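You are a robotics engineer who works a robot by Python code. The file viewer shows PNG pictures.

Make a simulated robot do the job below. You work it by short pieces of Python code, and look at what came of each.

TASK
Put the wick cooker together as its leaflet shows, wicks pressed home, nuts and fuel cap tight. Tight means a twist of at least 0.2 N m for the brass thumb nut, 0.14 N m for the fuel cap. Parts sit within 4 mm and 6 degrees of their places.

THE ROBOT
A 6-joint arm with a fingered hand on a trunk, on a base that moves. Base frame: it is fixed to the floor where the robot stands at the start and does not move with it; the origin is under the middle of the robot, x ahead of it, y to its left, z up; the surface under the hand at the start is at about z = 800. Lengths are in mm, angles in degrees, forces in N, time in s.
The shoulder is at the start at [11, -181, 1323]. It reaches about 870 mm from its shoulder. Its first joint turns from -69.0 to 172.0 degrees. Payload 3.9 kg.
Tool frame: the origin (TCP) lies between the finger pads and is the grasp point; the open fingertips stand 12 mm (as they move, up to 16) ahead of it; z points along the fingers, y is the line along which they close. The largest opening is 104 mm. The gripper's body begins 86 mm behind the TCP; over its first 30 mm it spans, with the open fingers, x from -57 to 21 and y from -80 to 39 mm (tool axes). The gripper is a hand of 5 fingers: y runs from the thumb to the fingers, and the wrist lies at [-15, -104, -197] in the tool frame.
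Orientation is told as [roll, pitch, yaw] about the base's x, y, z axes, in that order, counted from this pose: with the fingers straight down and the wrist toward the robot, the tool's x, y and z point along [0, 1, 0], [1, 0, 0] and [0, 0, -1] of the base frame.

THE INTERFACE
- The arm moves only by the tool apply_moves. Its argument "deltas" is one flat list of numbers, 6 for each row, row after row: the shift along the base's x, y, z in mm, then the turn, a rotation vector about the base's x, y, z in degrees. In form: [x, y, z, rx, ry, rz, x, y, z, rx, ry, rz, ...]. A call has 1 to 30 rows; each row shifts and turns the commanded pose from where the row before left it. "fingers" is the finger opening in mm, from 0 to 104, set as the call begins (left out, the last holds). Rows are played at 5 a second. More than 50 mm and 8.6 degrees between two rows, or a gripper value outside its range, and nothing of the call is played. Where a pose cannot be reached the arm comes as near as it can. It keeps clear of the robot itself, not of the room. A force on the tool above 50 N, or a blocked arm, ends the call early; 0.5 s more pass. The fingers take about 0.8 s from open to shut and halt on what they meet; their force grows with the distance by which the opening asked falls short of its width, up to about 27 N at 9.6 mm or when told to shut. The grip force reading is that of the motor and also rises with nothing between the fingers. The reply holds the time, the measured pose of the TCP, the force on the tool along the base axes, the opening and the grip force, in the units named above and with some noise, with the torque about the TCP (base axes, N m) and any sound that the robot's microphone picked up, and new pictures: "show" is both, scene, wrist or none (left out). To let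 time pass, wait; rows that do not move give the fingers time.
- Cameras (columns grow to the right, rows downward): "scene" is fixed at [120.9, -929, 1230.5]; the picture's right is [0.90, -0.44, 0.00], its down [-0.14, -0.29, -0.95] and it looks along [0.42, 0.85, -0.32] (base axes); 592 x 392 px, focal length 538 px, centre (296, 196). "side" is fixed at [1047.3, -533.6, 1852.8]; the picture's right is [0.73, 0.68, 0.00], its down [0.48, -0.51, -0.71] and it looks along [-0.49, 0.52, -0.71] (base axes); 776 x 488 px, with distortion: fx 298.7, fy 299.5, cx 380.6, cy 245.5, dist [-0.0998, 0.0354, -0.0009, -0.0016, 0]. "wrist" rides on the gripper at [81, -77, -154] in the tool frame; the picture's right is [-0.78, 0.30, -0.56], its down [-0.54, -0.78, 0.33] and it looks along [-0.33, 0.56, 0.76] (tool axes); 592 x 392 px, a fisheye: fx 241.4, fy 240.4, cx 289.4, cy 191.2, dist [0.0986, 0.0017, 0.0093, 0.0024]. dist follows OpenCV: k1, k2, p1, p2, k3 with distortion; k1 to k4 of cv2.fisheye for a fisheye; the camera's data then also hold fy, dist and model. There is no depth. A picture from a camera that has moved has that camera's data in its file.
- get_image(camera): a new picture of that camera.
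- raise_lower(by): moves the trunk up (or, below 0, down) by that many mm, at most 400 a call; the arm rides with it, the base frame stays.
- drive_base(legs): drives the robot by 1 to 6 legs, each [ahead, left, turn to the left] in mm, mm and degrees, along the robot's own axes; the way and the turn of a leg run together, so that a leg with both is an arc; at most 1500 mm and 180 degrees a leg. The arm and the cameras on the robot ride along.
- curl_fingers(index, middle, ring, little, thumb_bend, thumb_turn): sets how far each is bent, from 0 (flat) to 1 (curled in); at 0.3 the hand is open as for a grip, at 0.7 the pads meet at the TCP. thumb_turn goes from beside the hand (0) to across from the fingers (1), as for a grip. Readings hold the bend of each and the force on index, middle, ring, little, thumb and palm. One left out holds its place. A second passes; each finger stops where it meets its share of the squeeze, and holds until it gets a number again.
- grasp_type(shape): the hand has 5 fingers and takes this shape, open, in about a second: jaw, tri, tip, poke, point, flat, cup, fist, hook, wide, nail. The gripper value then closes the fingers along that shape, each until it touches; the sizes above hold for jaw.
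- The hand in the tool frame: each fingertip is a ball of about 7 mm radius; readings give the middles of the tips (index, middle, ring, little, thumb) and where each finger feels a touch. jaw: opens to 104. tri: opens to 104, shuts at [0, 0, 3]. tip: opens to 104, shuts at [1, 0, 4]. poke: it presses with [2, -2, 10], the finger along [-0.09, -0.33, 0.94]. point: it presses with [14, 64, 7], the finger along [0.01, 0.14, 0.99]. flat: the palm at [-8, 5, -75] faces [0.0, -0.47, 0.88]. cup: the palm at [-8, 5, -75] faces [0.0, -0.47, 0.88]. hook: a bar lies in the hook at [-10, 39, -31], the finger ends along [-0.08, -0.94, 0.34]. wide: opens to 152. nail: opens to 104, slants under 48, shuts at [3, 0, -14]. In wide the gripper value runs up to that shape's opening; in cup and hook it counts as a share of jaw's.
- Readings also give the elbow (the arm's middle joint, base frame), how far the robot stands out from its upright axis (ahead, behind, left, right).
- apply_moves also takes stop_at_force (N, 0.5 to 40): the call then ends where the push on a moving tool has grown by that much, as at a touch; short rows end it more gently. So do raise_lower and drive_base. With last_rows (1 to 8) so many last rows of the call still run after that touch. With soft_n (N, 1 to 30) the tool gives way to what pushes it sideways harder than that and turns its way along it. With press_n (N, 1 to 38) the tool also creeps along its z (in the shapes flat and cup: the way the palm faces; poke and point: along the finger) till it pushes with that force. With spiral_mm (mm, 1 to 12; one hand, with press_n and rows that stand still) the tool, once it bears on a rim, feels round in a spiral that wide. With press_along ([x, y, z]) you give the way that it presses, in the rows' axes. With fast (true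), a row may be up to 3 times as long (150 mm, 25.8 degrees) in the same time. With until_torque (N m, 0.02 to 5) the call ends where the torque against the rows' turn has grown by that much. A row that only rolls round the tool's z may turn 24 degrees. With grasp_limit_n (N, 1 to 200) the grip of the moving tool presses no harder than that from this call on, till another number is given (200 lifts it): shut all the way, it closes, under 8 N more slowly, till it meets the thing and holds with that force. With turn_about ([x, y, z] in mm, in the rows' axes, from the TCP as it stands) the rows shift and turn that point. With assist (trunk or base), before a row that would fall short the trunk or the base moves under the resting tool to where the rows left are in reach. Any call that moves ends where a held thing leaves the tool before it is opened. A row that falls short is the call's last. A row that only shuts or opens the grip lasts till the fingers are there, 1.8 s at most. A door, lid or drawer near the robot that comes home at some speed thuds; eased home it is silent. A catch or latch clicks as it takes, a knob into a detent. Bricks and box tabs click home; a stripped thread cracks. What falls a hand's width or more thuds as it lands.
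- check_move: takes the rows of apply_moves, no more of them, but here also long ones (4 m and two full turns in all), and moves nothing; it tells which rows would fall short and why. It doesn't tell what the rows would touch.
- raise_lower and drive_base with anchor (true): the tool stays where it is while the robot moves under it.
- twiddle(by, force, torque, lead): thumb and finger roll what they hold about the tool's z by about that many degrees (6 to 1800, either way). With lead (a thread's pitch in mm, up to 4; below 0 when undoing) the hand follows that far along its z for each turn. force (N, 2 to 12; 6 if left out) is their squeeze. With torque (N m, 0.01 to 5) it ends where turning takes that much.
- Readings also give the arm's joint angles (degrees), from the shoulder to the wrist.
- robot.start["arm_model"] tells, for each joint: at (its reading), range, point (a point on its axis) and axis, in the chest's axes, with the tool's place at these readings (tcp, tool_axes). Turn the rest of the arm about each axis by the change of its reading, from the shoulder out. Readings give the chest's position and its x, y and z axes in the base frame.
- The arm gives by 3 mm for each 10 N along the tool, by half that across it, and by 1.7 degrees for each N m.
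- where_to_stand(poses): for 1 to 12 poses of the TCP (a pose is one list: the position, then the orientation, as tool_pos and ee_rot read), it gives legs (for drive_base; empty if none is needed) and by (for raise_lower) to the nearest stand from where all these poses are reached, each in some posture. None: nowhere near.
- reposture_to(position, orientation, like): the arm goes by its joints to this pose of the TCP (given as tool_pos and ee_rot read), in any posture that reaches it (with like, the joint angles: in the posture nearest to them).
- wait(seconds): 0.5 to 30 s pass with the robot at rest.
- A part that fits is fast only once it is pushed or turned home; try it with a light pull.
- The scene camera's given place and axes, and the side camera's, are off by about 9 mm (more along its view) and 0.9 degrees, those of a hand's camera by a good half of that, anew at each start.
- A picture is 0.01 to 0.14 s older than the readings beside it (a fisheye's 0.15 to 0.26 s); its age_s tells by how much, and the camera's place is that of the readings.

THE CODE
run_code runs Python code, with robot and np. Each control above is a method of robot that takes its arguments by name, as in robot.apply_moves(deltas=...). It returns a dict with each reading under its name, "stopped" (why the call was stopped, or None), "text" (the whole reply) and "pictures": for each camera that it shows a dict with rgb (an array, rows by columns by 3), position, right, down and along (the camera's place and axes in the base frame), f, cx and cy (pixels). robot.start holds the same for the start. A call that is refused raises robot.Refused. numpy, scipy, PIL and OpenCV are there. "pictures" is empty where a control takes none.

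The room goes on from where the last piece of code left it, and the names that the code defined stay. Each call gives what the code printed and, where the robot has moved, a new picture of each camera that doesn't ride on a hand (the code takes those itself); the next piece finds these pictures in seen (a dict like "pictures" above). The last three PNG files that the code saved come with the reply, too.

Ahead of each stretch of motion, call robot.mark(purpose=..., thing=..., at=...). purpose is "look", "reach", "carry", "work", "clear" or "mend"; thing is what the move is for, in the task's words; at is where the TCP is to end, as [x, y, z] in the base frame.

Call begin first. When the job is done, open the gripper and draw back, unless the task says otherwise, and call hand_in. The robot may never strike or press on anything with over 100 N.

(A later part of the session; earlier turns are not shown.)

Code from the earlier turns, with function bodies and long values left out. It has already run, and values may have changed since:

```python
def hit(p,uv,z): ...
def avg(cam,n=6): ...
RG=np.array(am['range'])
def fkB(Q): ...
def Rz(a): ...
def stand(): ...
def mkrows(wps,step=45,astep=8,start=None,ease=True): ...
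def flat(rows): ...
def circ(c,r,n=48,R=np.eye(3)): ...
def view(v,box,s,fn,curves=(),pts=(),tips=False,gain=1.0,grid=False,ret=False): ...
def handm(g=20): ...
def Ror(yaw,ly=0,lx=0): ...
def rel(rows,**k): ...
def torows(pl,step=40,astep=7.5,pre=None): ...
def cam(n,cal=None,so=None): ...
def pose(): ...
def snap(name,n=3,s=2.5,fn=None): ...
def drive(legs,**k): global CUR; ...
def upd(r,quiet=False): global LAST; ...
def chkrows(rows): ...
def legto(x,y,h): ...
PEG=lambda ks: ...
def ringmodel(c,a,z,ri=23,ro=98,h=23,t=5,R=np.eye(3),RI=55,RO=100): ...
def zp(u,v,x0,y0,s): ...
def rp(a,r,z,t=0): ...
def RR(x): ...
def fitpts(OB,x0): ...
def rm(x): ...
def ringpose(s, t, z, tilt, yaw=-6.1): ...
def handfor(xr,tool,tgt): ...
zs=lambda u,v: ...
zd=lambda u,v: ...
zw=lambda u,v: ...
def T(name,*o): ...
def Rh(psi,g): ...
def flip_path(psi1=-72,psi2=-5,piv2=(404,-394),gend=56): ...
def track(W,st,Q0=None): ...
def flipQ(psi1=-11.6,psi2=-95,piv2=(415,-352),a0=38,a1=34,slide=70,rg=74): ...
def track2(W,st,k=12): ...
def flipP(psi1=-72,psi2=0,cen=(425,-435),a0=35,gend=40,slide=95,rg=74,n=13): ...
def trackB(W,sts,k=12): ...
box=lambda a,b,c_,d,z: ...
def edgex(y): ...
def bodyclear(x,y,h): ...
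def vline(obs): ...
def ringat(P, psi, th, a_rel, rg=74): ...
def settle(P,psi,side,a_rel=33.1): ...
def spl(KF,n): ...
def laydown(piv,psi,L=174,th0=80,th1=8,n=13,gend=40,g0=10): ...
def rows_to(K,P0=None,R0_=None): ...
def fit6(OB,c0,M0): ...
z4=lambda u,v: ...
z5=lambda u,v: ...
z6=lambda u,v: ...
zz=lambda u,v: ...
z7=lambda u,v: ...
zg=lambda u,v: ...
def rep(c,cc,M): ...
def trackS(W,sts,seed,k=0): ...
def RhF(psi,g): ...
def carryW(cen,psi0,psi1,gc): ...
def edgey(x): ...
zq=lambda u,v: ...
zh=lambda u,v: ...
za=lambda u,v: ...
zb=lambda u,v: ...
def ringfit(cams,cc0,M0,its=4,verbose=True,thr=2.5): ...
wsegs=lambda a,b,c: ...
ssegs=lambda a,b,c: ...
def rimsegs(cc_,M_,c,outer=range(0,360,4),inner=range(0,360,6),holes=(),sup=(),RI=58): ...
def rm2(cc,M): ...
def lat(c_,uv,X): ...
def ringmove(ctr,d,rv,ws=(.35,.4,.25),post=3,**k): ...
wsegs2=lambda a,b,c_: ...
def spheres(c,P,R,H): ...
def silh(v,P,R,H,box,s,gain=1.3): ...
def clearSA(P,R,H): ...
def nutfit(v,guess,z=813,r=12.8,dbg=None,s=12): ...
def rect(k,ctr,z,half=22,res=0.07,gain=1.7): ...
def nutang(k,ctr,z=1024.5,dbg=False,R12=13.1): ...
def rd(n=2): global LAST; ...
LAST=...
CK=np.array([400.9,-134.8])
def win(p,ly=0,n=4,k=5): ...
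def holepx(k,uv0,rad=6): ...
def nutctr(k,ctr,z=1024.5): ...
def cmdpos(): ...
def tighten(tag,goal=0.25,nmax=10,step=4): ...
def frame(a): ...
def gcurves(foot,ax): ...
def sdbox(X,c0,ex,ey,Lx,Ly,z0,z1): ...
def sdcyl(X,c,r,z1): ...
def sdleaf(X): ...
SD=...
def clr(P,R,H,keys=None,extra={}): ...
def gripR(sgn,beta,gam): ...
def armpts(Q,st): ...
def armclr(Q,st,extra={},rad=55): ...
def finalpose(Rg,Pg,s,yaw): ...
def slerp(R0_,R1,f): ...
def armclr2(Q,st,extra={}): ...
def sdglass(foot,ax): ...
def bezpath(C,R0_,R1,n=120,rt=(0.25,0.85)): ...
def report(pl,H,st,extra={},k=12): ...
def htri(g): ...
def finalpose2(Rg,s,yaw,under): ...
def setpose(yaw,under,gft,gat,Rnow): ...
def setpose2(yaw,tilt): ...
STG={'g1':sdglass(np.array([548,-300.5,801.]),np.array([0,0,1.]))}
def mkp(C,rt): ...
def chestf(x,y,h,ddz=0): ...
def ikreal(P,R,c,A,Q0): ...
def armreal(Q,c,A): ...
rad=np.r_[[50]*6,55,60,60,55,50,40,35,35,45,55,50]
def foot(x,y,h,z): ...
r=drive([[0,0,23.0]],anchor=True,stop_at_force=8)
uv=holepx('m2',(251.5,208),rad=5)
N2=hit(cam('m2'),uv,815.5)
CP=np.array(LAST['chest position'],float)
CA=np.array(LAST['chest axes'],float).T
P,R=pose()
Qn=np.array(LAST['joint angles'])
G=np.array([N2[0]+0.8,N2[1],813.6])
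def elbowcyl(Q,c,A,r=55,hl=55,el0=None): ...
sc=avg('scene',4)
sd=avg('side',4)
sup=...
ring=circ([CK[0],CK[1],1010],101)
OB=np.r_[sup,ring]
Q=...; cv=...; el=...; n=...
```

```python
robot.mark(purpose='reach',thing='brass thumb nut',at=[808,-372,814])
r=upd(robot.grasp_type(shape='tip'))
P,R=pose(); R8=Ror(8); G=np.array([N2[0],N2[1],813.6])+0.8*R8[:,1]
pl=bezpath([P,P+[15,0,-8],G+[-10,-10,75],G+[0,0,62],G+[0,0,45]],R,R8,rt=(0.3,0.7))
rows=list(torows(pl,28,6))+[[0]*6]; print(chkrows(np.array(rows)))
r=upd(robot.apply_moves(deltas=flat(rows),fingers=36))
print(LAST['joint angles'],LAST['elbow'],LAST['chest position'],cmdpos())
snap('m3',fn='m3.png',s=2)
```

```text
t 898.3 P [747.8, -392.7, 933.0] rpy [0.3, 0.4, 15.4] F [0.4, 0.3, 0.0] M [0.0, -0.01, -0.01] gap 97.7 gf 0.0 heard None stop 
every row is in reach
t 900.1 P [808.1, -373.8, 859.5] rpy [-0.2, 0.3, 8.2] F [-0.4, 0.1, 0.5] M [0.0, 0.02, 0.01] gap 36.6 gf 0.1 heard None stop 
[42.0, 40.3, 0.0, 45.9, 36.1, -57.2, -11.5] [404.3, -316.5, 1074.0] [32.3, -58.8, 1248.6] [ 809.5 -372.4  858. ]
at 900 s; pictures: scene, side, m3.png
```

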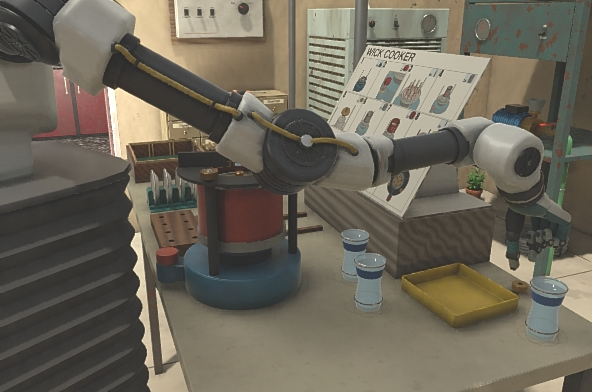

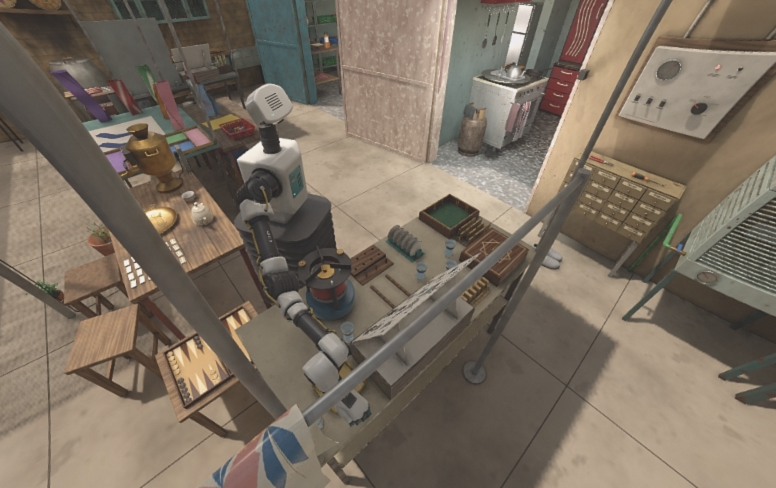

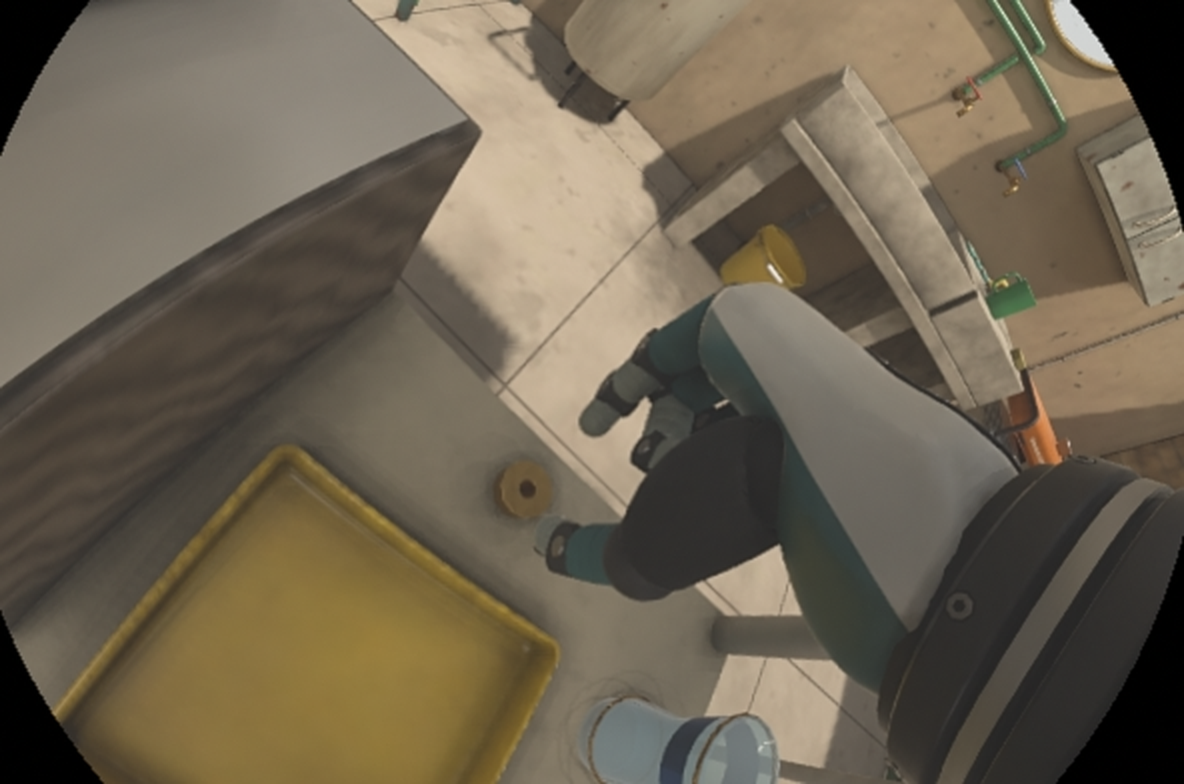

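```python
uv3=holepx('m3',(263.3,244),rad=6); N3=hit(cam('m3'),uv3,815.5); print(uv3,N3)
X=T('nut2',(cam('m2'),uv),(cam('m3'),uv3))
c=cam('m3'); P,R=c['tool']; print('in tool',R.T@(N3-P))
view('m3',(235,215,300,280),14,'m3z.png',curves=[circ(N3,13),circ(N3-[0,0,10],13)],tips=True,gain=1.5)
```

```text
[263.2 244.2] [ 807.4 -373.2  815.5]
nut2 [ 805.9 -372.1  818.1] [[0.3, -0.1], [-0.3, 0.2]]
in tool [-0.4 -1.4 43.7]
at 900 s; pictures: m3z.png
```

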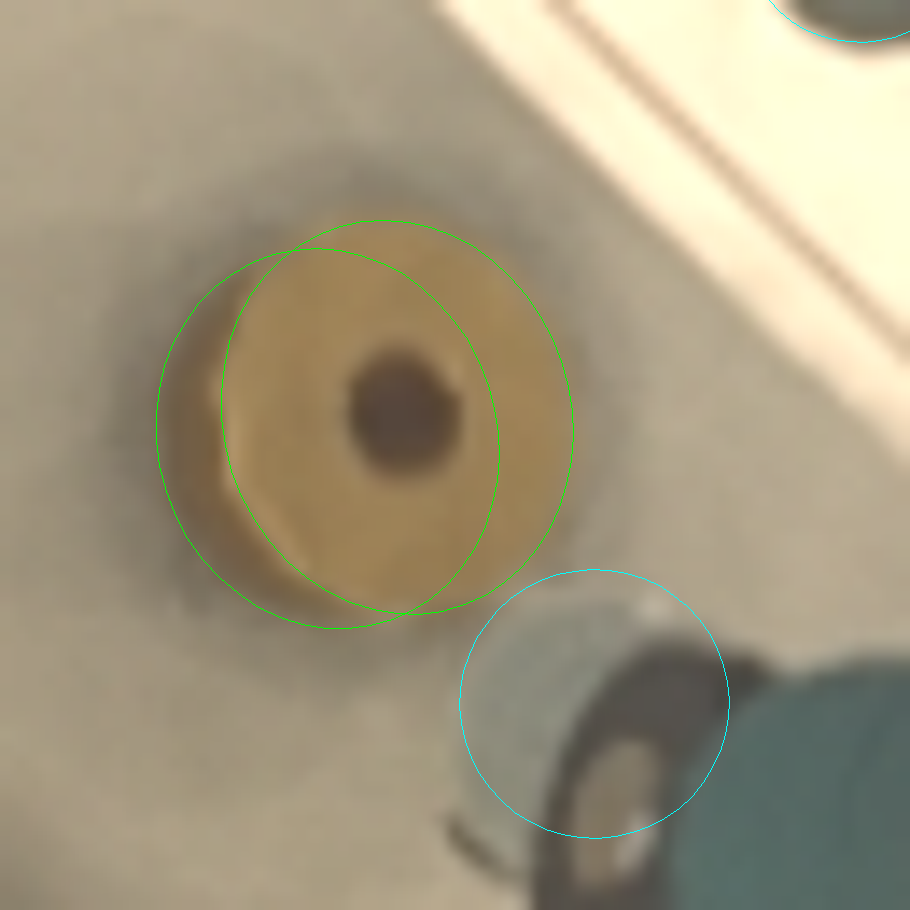

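```python
rows=[[-0.5,-0.5,-12],[-0.5,-0.5,-12],[0,0,-9],[0,0,-6],[0,0,-3.5],[0,0,-1.5],[0,0,0]]
print(chkrows(np.array([r_+[0,0,0] for r_ in rows])))
r=rel(rows,stop_at_force=4); print(LAST['joint angles'],LAST['elbow'],cmdpos(),LAST['finger forces'])
snap('m4'); uv4=holepx('m4',(281,236),rad=7); c=cam('m4'); N4=hit(c,uv4,815.5); P,R=c['tool']; print(uv4,N4,'in tool',R.T@(N4-P))
X=T('nut2',(cam('m2'),uv),(cam('m3'),uv3),(c,uv4)); X=T('nut2',(cam('m3'),uv3),(c,uv4))
view('m4',(245,200,320,275),12,'m4z.png',curves=[circ(N4,13),circ(N4-[0,0,10],13)],tips=True,gain=1.5)
view(avg('scene',6),(480,230,560,320),10,'m4s.png',gain=1.3)
```

```text
every row is in reach
t 902.4 P [807.8, -373.8, 812.9] rpy [-0.1, 0.3, 8.1] F [0.2, -0.2, 0.3] M [0.02, 0.0, -0.04] gap 36.0 gf 0.1 heard None stop 
[47.6, 37.5, 0.0, 30.6, 36.7, -48.4, -19.7] [421.8, -291.7, 1087.2] [ 808.5 -372.8  814. ] [0.0, 0.1, 0.0, 0.1, 0.1, 0.1]
[289.4 233.7] [ 806.8 -372.7  815.5] in tool [ 1.9 -1.6 -2. ]
nut2 [ 806.5 -372.4  816.7] [[0.2, 0.1], [-0.6, 0.1], [0.4, -0.2]]
nut2 [ 809.6 -374.9  810.7] [[0.0, -0.0], [0.0, 0.1]]
at 902 s; pictures: scene, side, m4z.png, m4s.png
```

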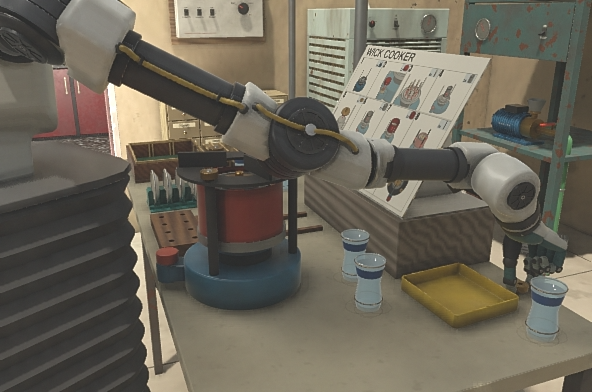

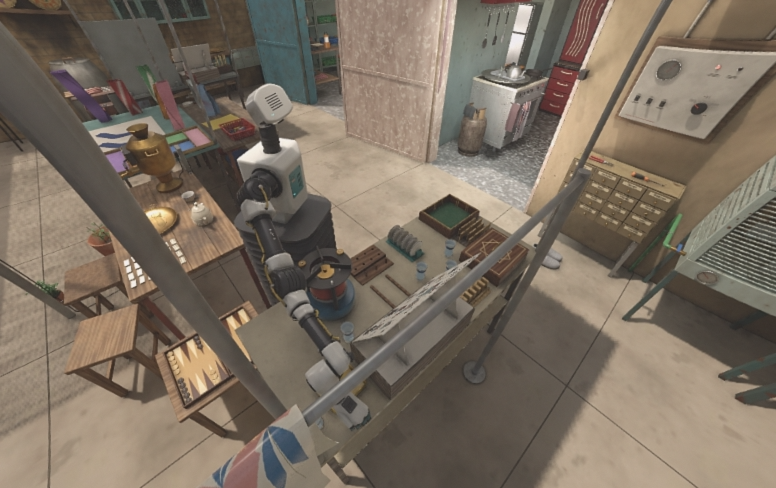

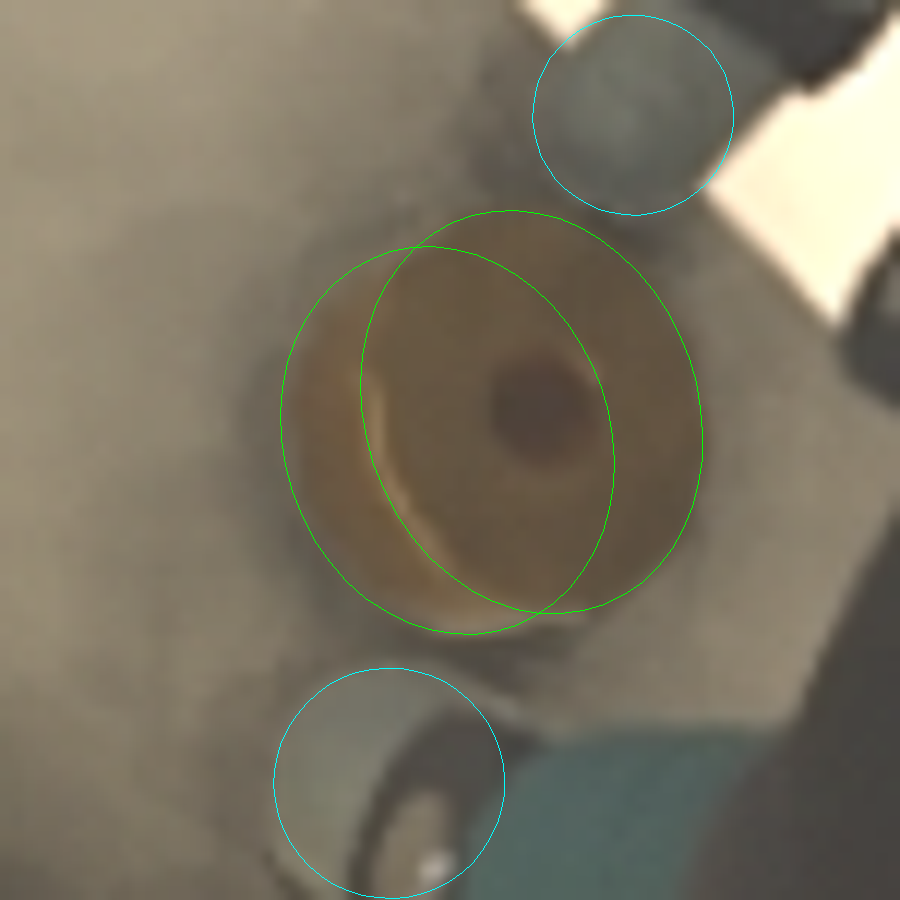

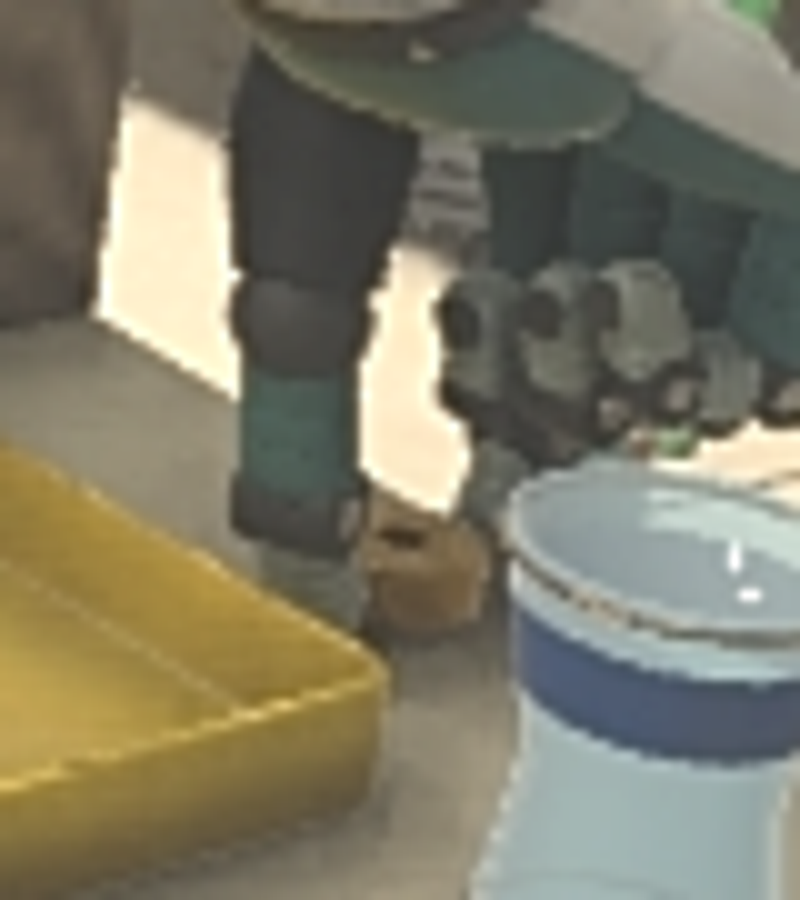

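```python
P,R=pose(); d=R@np.array([1.7,-0.6,0]); r=rel([[d[0],d[1],0.3],[0,0,0]])
snap('m5'); uv5=holepx('m5',(290.5,234),rad=7); c=cam('m5'); P,R=c['tool']; Pm=pose()[0]; N5=hit(c,uv5,815.5); t=R.T@(N5-P); print(uv5,N5,'in tool',t,P,cmdpos())
if abs(t[0])<1.0 and abs(t[1]+0.8)<1.5:
    r=rel([[0,0,0]]*5,fingers=0,grasp_limit_n=10); print(LAST['finger forces'],LAST['fingertips'],LAST.get('touch'))
    snap('m6'); uv6=holepx('m6',(290.5,234),rad=7); c=cam('m6'); P,R=c['tool']; N6=hit(c,uv6,815.5); print(uv6,'in tool',R.T@(N6-P))
    view('m6',(245,200,320,275),12,'m6z.png',curves=[circ(N6,13),circ(N6-[0,0,10],13)],tips=True,gain=1.6)
```

```text
t 902.9 P [808.0, -372.4, 814.9] rpy [-0.2, 0.3, 8.2] F [0.0, 0.1, -0.4] M [-0.02, 0.03, -0.01] gap 36.0 gf 0.1 heard None stop 
[290.1 234.3] [ 807.5 -371.9  815.5] in tool [ 0.4 -1.1 -0.7] [ 808.7 -372.2  814.8] [ 807.7 -371.3  815. ]
t 905.2 P [807.8, -372.4, 814.6] rpy [-0.2, 0.3, 8.2] F [0.6, -0.2, -0.3] M [-0.04, 0.02, 0.0] gap 22.0 gf 10.4 heard None stop 
[8.6, 0.1, 0.0, 0.0, 8.7, 0.0] [[1.1, 18.2, 3.6], [-8.2, -3.4, -57.9], [-24.8, -6.1, -65.2], [-35.8, -6.1, -69.8], [0.7, -17.0, 2.7]] [[0.0, 14.2, 4.2], None, None, None, [1.2, -10.7, 3.1]]
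[291.4 233.2] in tool [-0.1  0.1 -1. ]
at 905 s; pictures: scene, side, m6z.png
```

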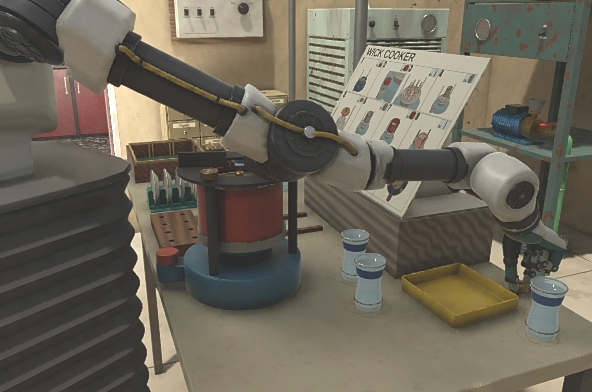

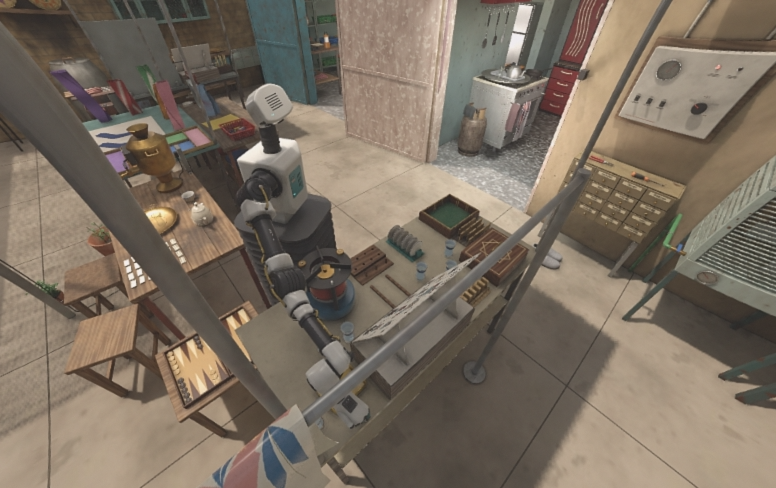

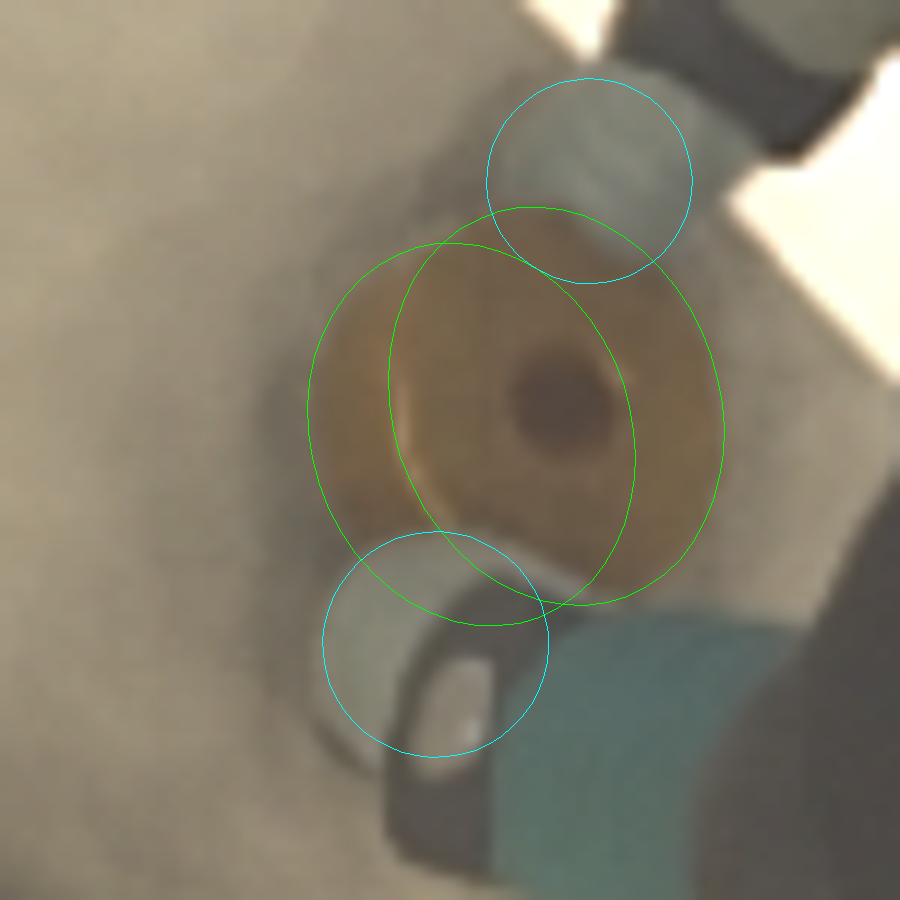

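```python
NT=np.array([-0.1,0.1,-1.0])
RB=np.array([479.5,-168.5,1026.5]); x0,y0,h0,dz0=stand()
sts=[(x,y,h,dz) for x in range(-60,61,20) for y in range(-40,181,20) for h in(-10,-5,0,5,10,15,20,25) for dz in (25,)]
sts=[s for s in sts if bodyclear(*s[:3])>30 and np.hypot(s[0]+240,s[1]+185)>330]
yaws=list(range(-30,61,15)); W=[(RB+[0,0,-3],Ror(y)) for y in yaws]; o=trackB(W,sts,k=3); o2=trackB([(RB+[0,0,40],Ror(y)) for y in yaws],sts,k=3)
res=[]
for i,s in enumerate(sts):
    m=np.minimum(o[:,i,7],o2[:,i,7]); mm=[m[j:j+4].min() for j in range(len(yaws)-3)]; j=int(np.argmax(mm))
    res.append((np.hypot(s[0]-x0,s[1]-y0)+3*abs(s[2]-h0),s,mm[j],yaws[j],m.round().astype(int).tolist(),o[j+3,i,:7].round().astype(int).tolist()))
for r_ in sorted([r_ for r_ in res if r_[2]>14])[:14]: print(r_)
print()
for r_ in sorted([r_ for r_ in res if min(r_[4][1:6])>18])[:8]: print(r_)
print(RG)
```

```text
(np.float64(160.74679426574733), (0, 60, 10, 25), np.float64(15.828993556555702), 15, [8, 10, 15, 16, 18, 22, 22], [9, 45, 0, 114, 69, -83, -28])
(np.float64(168.7395915695318), (20, 60, 5, 25), np.float64(15.255732524092934), 15, [2, 8, 11, 15, 18, 21, 20], [14, 35, 0, 115, 64, -92, -31])
(np.float64(175.74679426574733), (0, 60, 5, 25), np.float64(15.328180655195027), 15, [4, 9, 12, 15, 19, 20, 17], [18, 32, 0, 110, 61, -95, -34])
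(np.float64(179.1059199281842), (0, 80, 10, 25), np.float64(15.019430274016443), 0, [7, 11, 16, 16, 18, 15, 17], [3, 51, 0, 118, 63, -73, -12])
(np.float64(187.69606935038948), (-20, 80, 10, 25), np.float64(20.629298164787798), 15, [9, 12, 18, 21, 23, 22, 23], [13, 45, 0, 108, 71, -84, -33])
(np.float64(188.11883746109817), (20, 80, 5, 25), np.float64(16.04419807617255), 15, [7, 10, 13, 16, 18, 22, 23], [13, 40, 0, 113, 68, -89, -32])
(np.float64(194.1059199281842), (0, 80, 5, 25), np.float64(18.902933406330618), 15, [8, 11, 14, 19, 23, 24, 19], [17, 36, 0, 109, 65, -92, -35])
(np.float64(198.44844520428632), (-40, 80, 10, 25), np.float64(24.075491514883282), 15, [11, 14, 19, 25, 28, 27, 24], [18, 41, 0, 103, 68, -88, -35])
(np.float64(202.69606935038948), (-20, 80, 5, 25), np.float64(16.766359698686713), 15, [9, 13, 15, 19, 22, 21, 17], [21, 32, 0, 104, 62, -95, -38])
(np.float64(205.46015223948422), (-20, 100, 10, 25), np.float64(16.51585872606985), 0, [9, 14, 21, 21, 18, 17, 19], [7, 50, 0, 112, 65, -74, -17])
(np.float64(207.66541998708178), (20, 100, 5, 25), np.float64(16.603174655056804), 15, [9, 11, 16, 17, 19, 23, 24], [12, 44, 0, 111, 72, -86, -34])
(np.float64(212.8814057273878), (0, 100, 5, 25), np.float64(21.026813685367756), 15, [10, 12, 17, 21, 24, 28, 22], [16, 40, 0, 107, 69, -90, -36])
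(np.float64(213.44844520428632), (-40, 80, 5, 25), np.float64(16.423924591718105), 0, [11, 15, 16, 19, 21, 20, 15], [21, 29, 0, 104, 51, -91, -26])
(np.float64(215.08330285054925), (-40, 100, 10, 25), np.float64(22.853436224201104), 15, [11, 15, 22, 26, 25, 23, 24], [17, 44, 0, 101, 71, -86, -37])

(np.float64(259.65799304741074), (-60, 140, 10, 25), np.float64(20.735536895151782), -15, [15, 21, 28, 24, 21, 21, 23], [11, 47, 0, 104, 56, -74, -9])
(np.float64(274.65799304741074), (-60, 140, 5, 25), np.float64(23.01451651362858), 0, [16, 19, 23, 26, 27, 23, 17], [25, 36, 0, 94, 59, -87, -32])
(np.float64(276.12602358521207), (-20, 160, 5, 25), np.float64(21.74420932966374), 0, [14, 19, 27, 25, 22, 22, 23], [15, 47, 0, 102, 68, -80, -28])
(np.float64(283.3475377370685), (-40, 160, 5, 25), np.float64(25.774840721395492), 0, [15, 20, 26, 31, 27, 27, 19], [20, 42, 0, 97, 64, -84, -31])
(np.float64(292.0825882411766), (-60, 160, 5, 25), np.float64(24.69571027714595), 0, [17, 21, 25, 29, 29, 25, 17], [25, 38, 0, 92, 61, -86, -34])
(np.float64(298.3475377370685), (-40, 160, 0, 25), np.float64(19.456736632167946), 0, [17, 19, 22, 24, 23, 19, 13], [28, 31, 0, 93, 56, -91, -36])
(np.float64(301.6495725068116), (20, 180, 0, 25), np.float64(22.407652893350566), 0, [13, 19, 24, 26, 22, 23, 21], [14, 45, 0, 105, 69, -82, -30])
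(np.float64(301.80882214350765), (-40, 180, 5, 25), np.float64(23.919914981300856), 0, [17, 22, 29, 26, 24, 25, 20], [20, 45, 0, 95, 67, -83, -33])
[[ -66.  170.]
 [ -23.  147.]
 [   0.    0.]
 [   2.  144.]
 [-164.  164.]
 [-115.  115.]
 [-172.  172.]]
at 905 s; pictures: none, as the robot has not moved
```

```python
P,R=pose(); H=handm(22); L1=np.array([797,-379,870.]); S1=(-25,95,8)
x0,y0,h0,_=stand(); lp=Rz(-h0)@(L1-[x0,y0,0]); lr=Rz(-h0)@R
# arc of the leg
leg=legto(*S1); print(leg); worst=99
for f in np.linspace(0,1,9):
    dh=np.radians(leg[2]*f); d=np.array([leg[0]*f,leg[1]*f,0]); dd=Rz(np.degrees(dh)/2)@d*(np.sinc(dh/2/np.pi)); b=np.array([x0,y0,0])+Rz(h0)@dd; h=h0+leg[2]*f
    Pp=b+Rz(h)@lp+[0,0,100]; c=clr(Pp,Rz(h)@lr,H,extra=STG); worst=min(worst,min(c.values()))
    print(b[:2].round(),round(h),Pp.round(),'body',int(bodyclear(b[0],b[1],h)),'sam',int(np.hypot(b[0]+240,b[1]+185)),{k:int(v) for k,v in c.items() if v<70})
if worst>25:
    robot.mark(purpose='carry',thing='brass thumb nut',at=[479,-168,1027])
    r=rel([[0,0,5],[0,0,8],[0,0,10],[-3,-2,13],[-5,-3,13],[-3,-2,6],[0,0,0]]); print(LAST['finger forces'])
    snap('m7'); print(holepx('m7',(291.4,233.2),rad=7))
    if not r['stopped'] and LAST['finger_gap']>18:
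        r=upd(robot.raise_lower(by=100)); print(stand(),LAST['joint angles'],LAST['elbow'],LAST['finger forces'])
```

```text
[-30.931313833775814, 154.30007614472024, -17.5]
[ 49. -43.] 26 [ 797. -379.  970.] body 27 sam 321 {'leaf': 60}
[ 37. -27.] 23 [ 772. -391.  970.] body 42 sam 318 {'pole': 62}
[ 26. -11.] 21 [ 747. -403.  970.] body 56 sam 318 {'pole': 53}
[16.  6.] 19 [ 721. -413.  970.] body 70 sam 319 {'pole': 55}
[ 7. 23.] 17 [ 695. -423.  970.] body 83 sam 322 {'pole': 68}
[-2. 41.] 15 [ 669. -431.  970.] body 96 sam 327 {}
[-11.  58.] 12 [ 642. -438.  970.] body 109 sam 334 {}
[-18.  77.] 10 [ 615. -445.  970.] body 121 sam 342 {}
[-25.  95.] 8 [ 588. -450.  970.] body 132 sam 353 {}
t 906.9 P [796.2, -378.3, 869.0] rpy [-0.2, 0.2, 8.1] F [0.0, 0.4, -0.3] M [0.01, -0.01, 0.0] gap 22.0 gf 9.8 heard None stop 
[8.6, 0.0, 0.0, 0.0, 8.7, 0.1]
[291.3 233.1]
t 907.9 P [796.0, -379.1, 878.9] rpy [-0.2, 0.3, 8.1] F [0.5, -0.1, -0.4] M [-0.03, 0.01, -0.03] gap 22.0 gf 9.7 heard None stop the arm was blocked (no touch is felt but through what it carries); th
(48.9, -43.3, 25.5, -67.29999999999995) [36.4, 43.1, 0.0, 54.3, 38.6, -60.1, -7.5] [387.5, -337.7, 1074.2] [8.7, 0.0, 0.1, 0.0, 8.6, 0.0]
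at 908 s; pictures: scene, side
```

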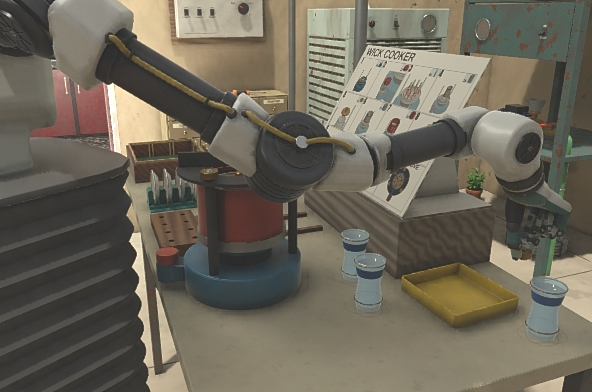

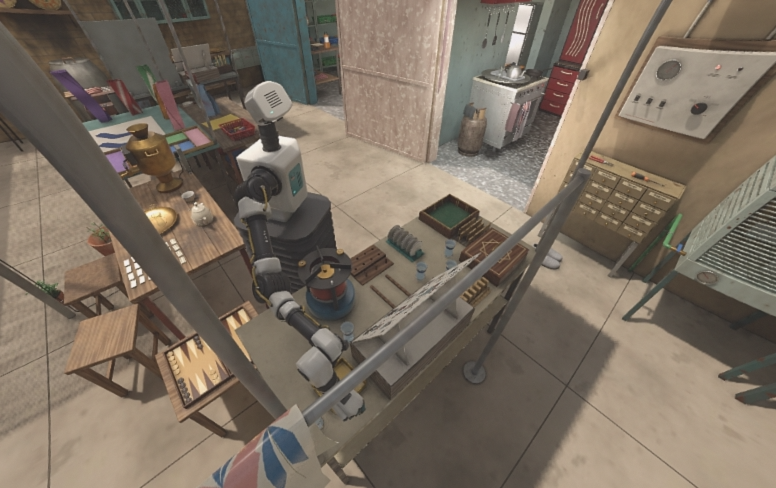

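```python
print(r['text'])
sc=avg('scene',6); sd=avg('side',6)
view(sc,(0,100,260,392),3.6,'b1.png',gain=1.6)
view(sd,(170,130,400,430),4,'b2.png',gain=1.6)
snap('m8',fn='m8.png',s=2)
```

```text
clock: 907.9
tool_pos: [796.0, -379.1, 878.9]
ee_rot: [-0.2, 0.3, 8.1]
wrist_force: [0.5, -0.1, -0.4]
moment: [-0.03, 0.01, -0.03]
finger_gap: 22.0
gripper_force: 9.7
shape: tip
bend: [0.61, 1.0, 1.0, 1.0, 0.63, 1.0]
finger forces: [8.7, 0.0, 0.1, 0.0, 8.6, 0.0]
fingertips: [[1.1, 18.2, 3.6], [-8.0, -2.9, -59.5], [-24.6, -4.9, -65.7], [-37.1, -5.3, -69.8], [0.7, -17.0, 2.7]]
touch: [[-0.5, 14.0, 4.6], -, -, -, [1.3, -10.6, 2.9]]
joint angles: [36.4, 43.1, 0.0, 54.3, 38.6, -60.1, -7.5]
elbow: [387.5, -337.7, 1074.2]
the trunk leant on something, up to 17 N
trunk travel left (down, up): [-359.0, 98.0]
robot x, y, heading: [48.9, -43.3, 25.5]
stands out: [577.0, 318.0, 284.0, 688.0]
chest position: [32.1, -57.2, 1255.7]
chest axes: [[0.9038, 0.4271, -0.0266], [-0.4272, 0.9042, 0.0034], [0.0254, 0.0083, 0.9996]]
stops so far: 2
stopped: the arm was blocked (no touch is felt but through what it carries); the commanded pose is now the measured one
at 908 s; pictures: b1.png, b2.png, m8.png
```

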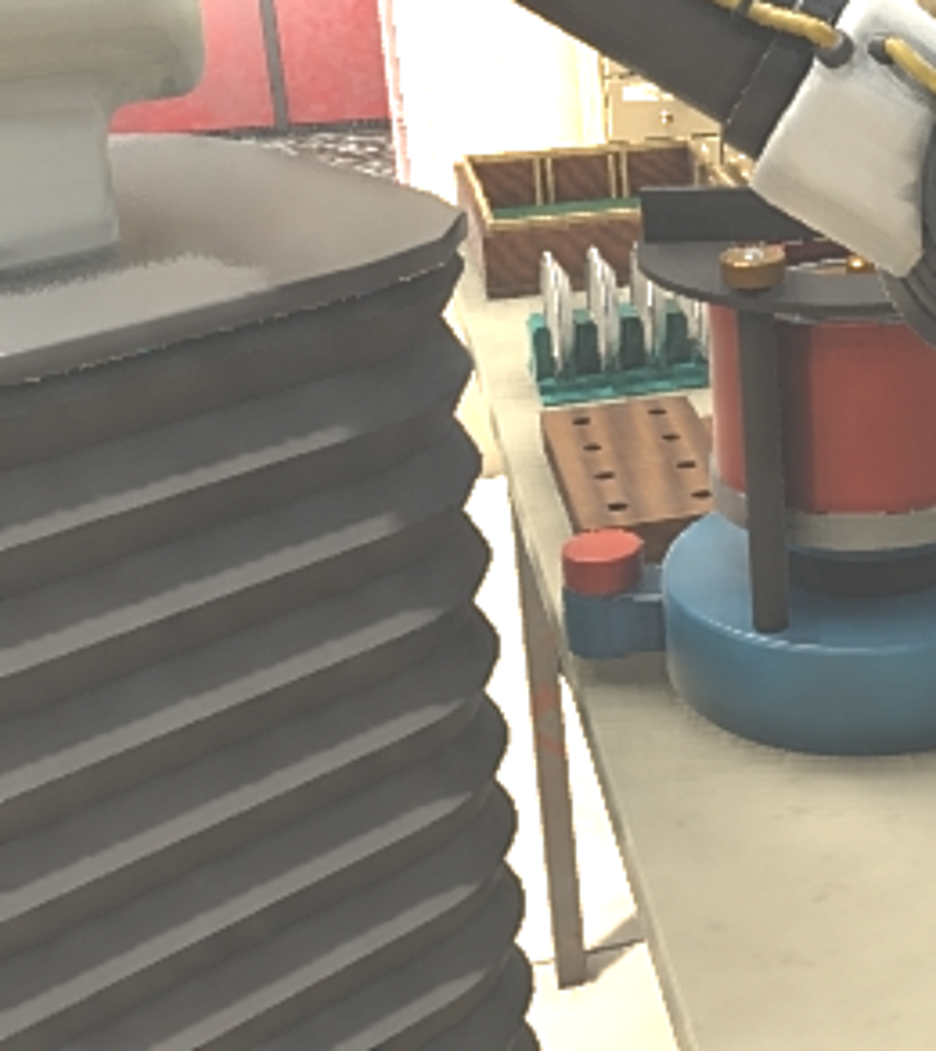

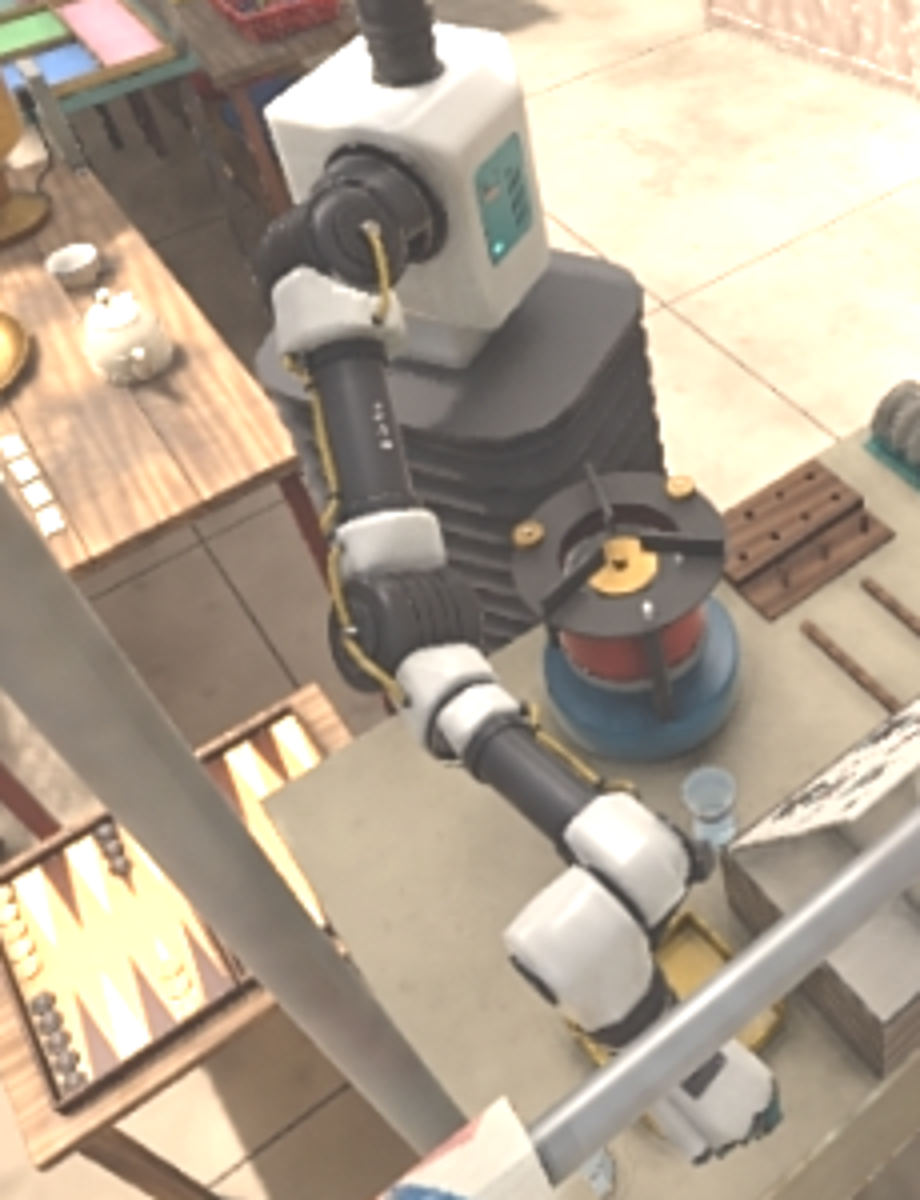

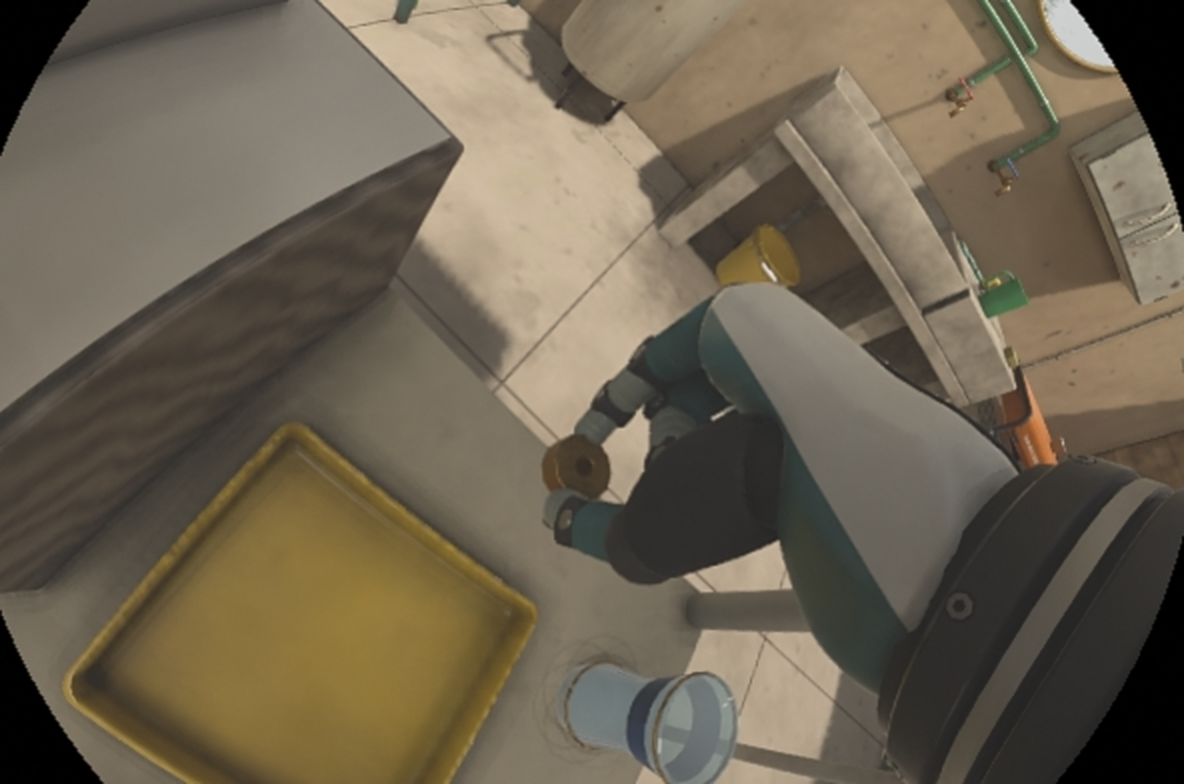

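```python
cs=cam(sd); cc=cam(sc); x0,y0,h0,_=stand()
X=T('plate front right',(cc,zp(465,215,0,100,3.6)),(cs,zp(640,280,170,130,4)))
for z_ in (1000,1030,1060):
    for nm,u in (('rear right',(258,365)),('front right',(520,440)),('front left',(640,280))):
        p=hit(cs,zp(*u,170,130,4),z_); print(z_,nm,p.round(),'robot frame',(Rz(-h0)@(p-[x0,y0,0]))[:2].round())
for z_ in (700,740,780): print('samovar corner',z_,hit(cs,zp(300,462,170,130,4),z_).round())
print('edge x at y',[(y,round(float(edgex(y)))) for y in (-250,-150,-100,0,100)])
for h in (25.5,20,15):
    print(h,[(np.array([x0,y0,0])+Rz(h)@np.array([a,b,0]))[:2].round().tolist() for a,b in ((160,-168),(-200,-168),(-200,168))])
print(Rz(-h0)@(np.array([-240,-185,0])-[x0,y0,0]))
```

```text
plate front right [ 226.4   60.9 1046.3] [[-23.0, -27.7], [2.9, 14.5]]
1000 rear right [-108. -236. 1000.] robot frame [-224. -107.]
1000 front right [ 206. -106. 1000.] robot frame [ 115. -124.]
1000 front left [  86.  156. 1000.] robot frame [119. 164.]
1030 rear right [ -67. -246. 1030.] robot frame [-192. -134.]
1030 front right [ 236. -121. 1030.] robot frame [ 135. -150.]
1030 front left [ 120.  132. 1030.] robot frame [140. 128.]
1060 rear right [ -26. -257. 1060.] robot frame [-160. -160.]
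1060 front right [ 265. -135. 1060.] robot frame [ 156. -176.]
1060 front left [ 154.  108. 1060.] robot frame [160.  91.]
samovar corner 700 [-278. -193.  700.]
samovar corner 740 [-232. -205.  740.]
samovar corner 780 [-186. -216.  780.]
edge x at y [(-250, 260), (-150, 269), (-100, 273), (0, 282), (100, 291)]
25.5 [[266.0, -126.0], [-59.0, -281.0], [-204.0, 22.0]]
20 [[257.0, -146.0], [-82.0, -270.0], [-196.0, 46.0]]
15 [[247.0, -164.0], [-101.0, -257.0], [-188.0, 67.0]]
[-321.8   -3.5    0. ]
at 908 s; pictures: none, as the robot has not moved
```

```python
P,R=pose(); L1=np.array([790,-378,965.]); st=stand()
CP=np.array(LAST['chest position'],float); CA=np.array(LAST['chest axes'],float).T
Q,e=ikreal(L1,R,CP,CA,LAST['joint angles']); print(Q.round(),e,armreal(Q,CP,CA)[1].round())
for f in (0,.25,.5,.75,1): print({k:int(v) for k,v in clr(P+(L1-P)*f,R,H,extra=STG).items() if v<70})
rows=mkrows([(L1,None)],step=30); print(chkrows(rows))
robot.mark(purpose='carry',thing='brass thumb nut',at=[479,-168,1027])
r=upd(robot.apply_moves(deltas=flat(list(rows)+[[0]*6]))); print([l for l in r['text'].split('\n') if 'leant' in l],LAST['joint angles'],LAST['elbow'])
if not r['stopped']:
    r=drive([legto(-25,95,8)]); print([l for l in r['text'].split('\n') if 'leant' in l or 'stopped' in l],LAST['finger forces'])
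```

```text
[ 37.  48.   0.  65.  41. -71.  -2.] 1.213664945318333e-13 [ 387. -359. 1094.]
{'table': 66, 'leaf': 43, 'tray': 49, 'g3': 67}
{'leaf': 45, 'tray': 69}
{'leaf': 49}
{'leaf': 55}
{'leaf': 62}
every row is in reach
t 909.2 P [789.8, -376.8, 967.0] rpy [-0.2, 0.2, 8.1] F [-0.4, 0.3, -0.5] M [0.02, 0.01, -0.01] gap 22.0 gf 9.8 heard None stop 
['the trunk leant on something, up to 12 N'] [36.3, 48.5, 0.0, 67.3, 40.6, -71.6, -0.7] [382.3, -361.9, 1090.1]
t 911.3 P [582.7, -442.7, 965.6] rpy [0.0, 0.3, -9.2] F [0.5, 0.4, -1.5] M [0.05, -0.02, -0.01] gap 22.3 gf 10.5 heard None stop 
(-26.2, 93.6, 7.8, -66.70000000000005)
['the trunk leant on something, up to 8 N'] [8.5, 0.0, 0.1, 0.0, 8.5, 0.0]
at 911 s; pictures: scene, side
```

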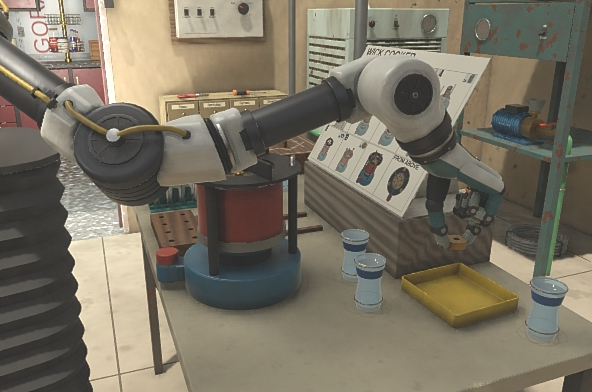

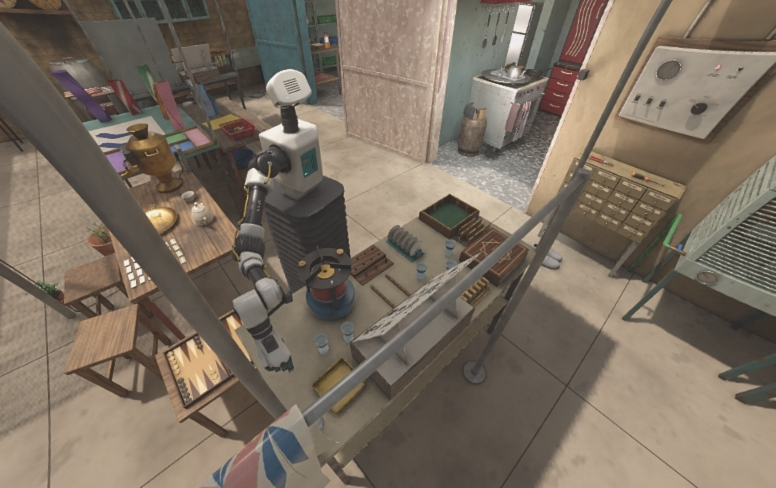

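```python
r=upd(robot.raise_lower(by=92)); print(stand(),[l for l in r['text'].split('\n') if 'leant' in l or 'stopped' in l],LAST['joint angles'],LAST['elbow'],LAST['finger forces'])
snap('n0',fn='n0.png',s=2)
P,R=pose(); st=stand(); PE=RB+[0,0,36]; RE=Ror(45)
pl=bezpath([P,P+[-15,50,18],[520,-260,1092],PE+[4,-14,28],PE],R,RE,rt=(0.25,0.7)); report(pl,H,st,STG,k=10)
rows=list(torows(pl,36,7))+[[0]*6]; print(len(rows),chkrows(np.array(rows)))
```

```text
t 913.0 P [582.4, -444.2, 1056.2] rpy [-0.2, 0.4, -9.3] F [-0.3, 0.6, 0.4] M [-0.01, 0.04, 0.01] gap 22.3 gf 9.8 heard None stop 
(-26.1, 93.5, 7.9, 25.299999999999955) [] [36.9, 47.0, 0.0, 64.8, 39.0, -71.4, -2.1] [199.6, -300.2, 1188.3] [8.5, 0.0, 0.0, 0.1, 8.5, 0.0]
[ 582. -444. 1056.] [-0.  0. -9.] [ 40  46   0  60  38 -70  -5  26] arm 157 {}
[ 575. -419. 1063.] [-0.  0. -3.] [ 35  48   0  68  44 -73  -6  24] arm 165 {}
[ 564. -388. 1070.] [-0.  0.  5.] [ 31  50   0  76  50 -75  -8  22] arm 174 {}
[ 551. -352. 1076.] [-0.  0. 13.] [ 27  51   0  84  56 -77 -10  21] arm 183 {}
[ 537. -315. 1080.] [-0.  0. 21.] [ 23  52   0  91  61 -78 -12  20] arm 186 {}
[ 524. -279. 1083.] [-0.  0. 29.] [ 21  53   0  97  64 -80 -13  19] arm 176 {}
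[ 510. -245. 1084.] [-0.  0. 35.] [ 20  52   0 102  66 -81 -15  20] arm 166 {}
[ 499. -216. 1083.] [-0.  0. 40.] [ 19  50   0 106  67 -83 -15  22] arm 157 {}
[ 489. -193. 1078.] [-0.  0. 43.] [ 18  48   0 109  66 -84 -16  24] arm 149 {'cooker': 34}
[ 483. -177. 1072.] [ 0.  0. 45.] [ 17  46   0 111  65 -85 -16  26] arm 141 {'cooker': 26}
[ 480. -168. 1062.] [ 0.  0. 45.] [ 16  44   0 112  63 -86 -16  28] arm 131 {'cooker': 17}
12 every row is in reach
at 913 s; pictures: scene, side, n0.png
```

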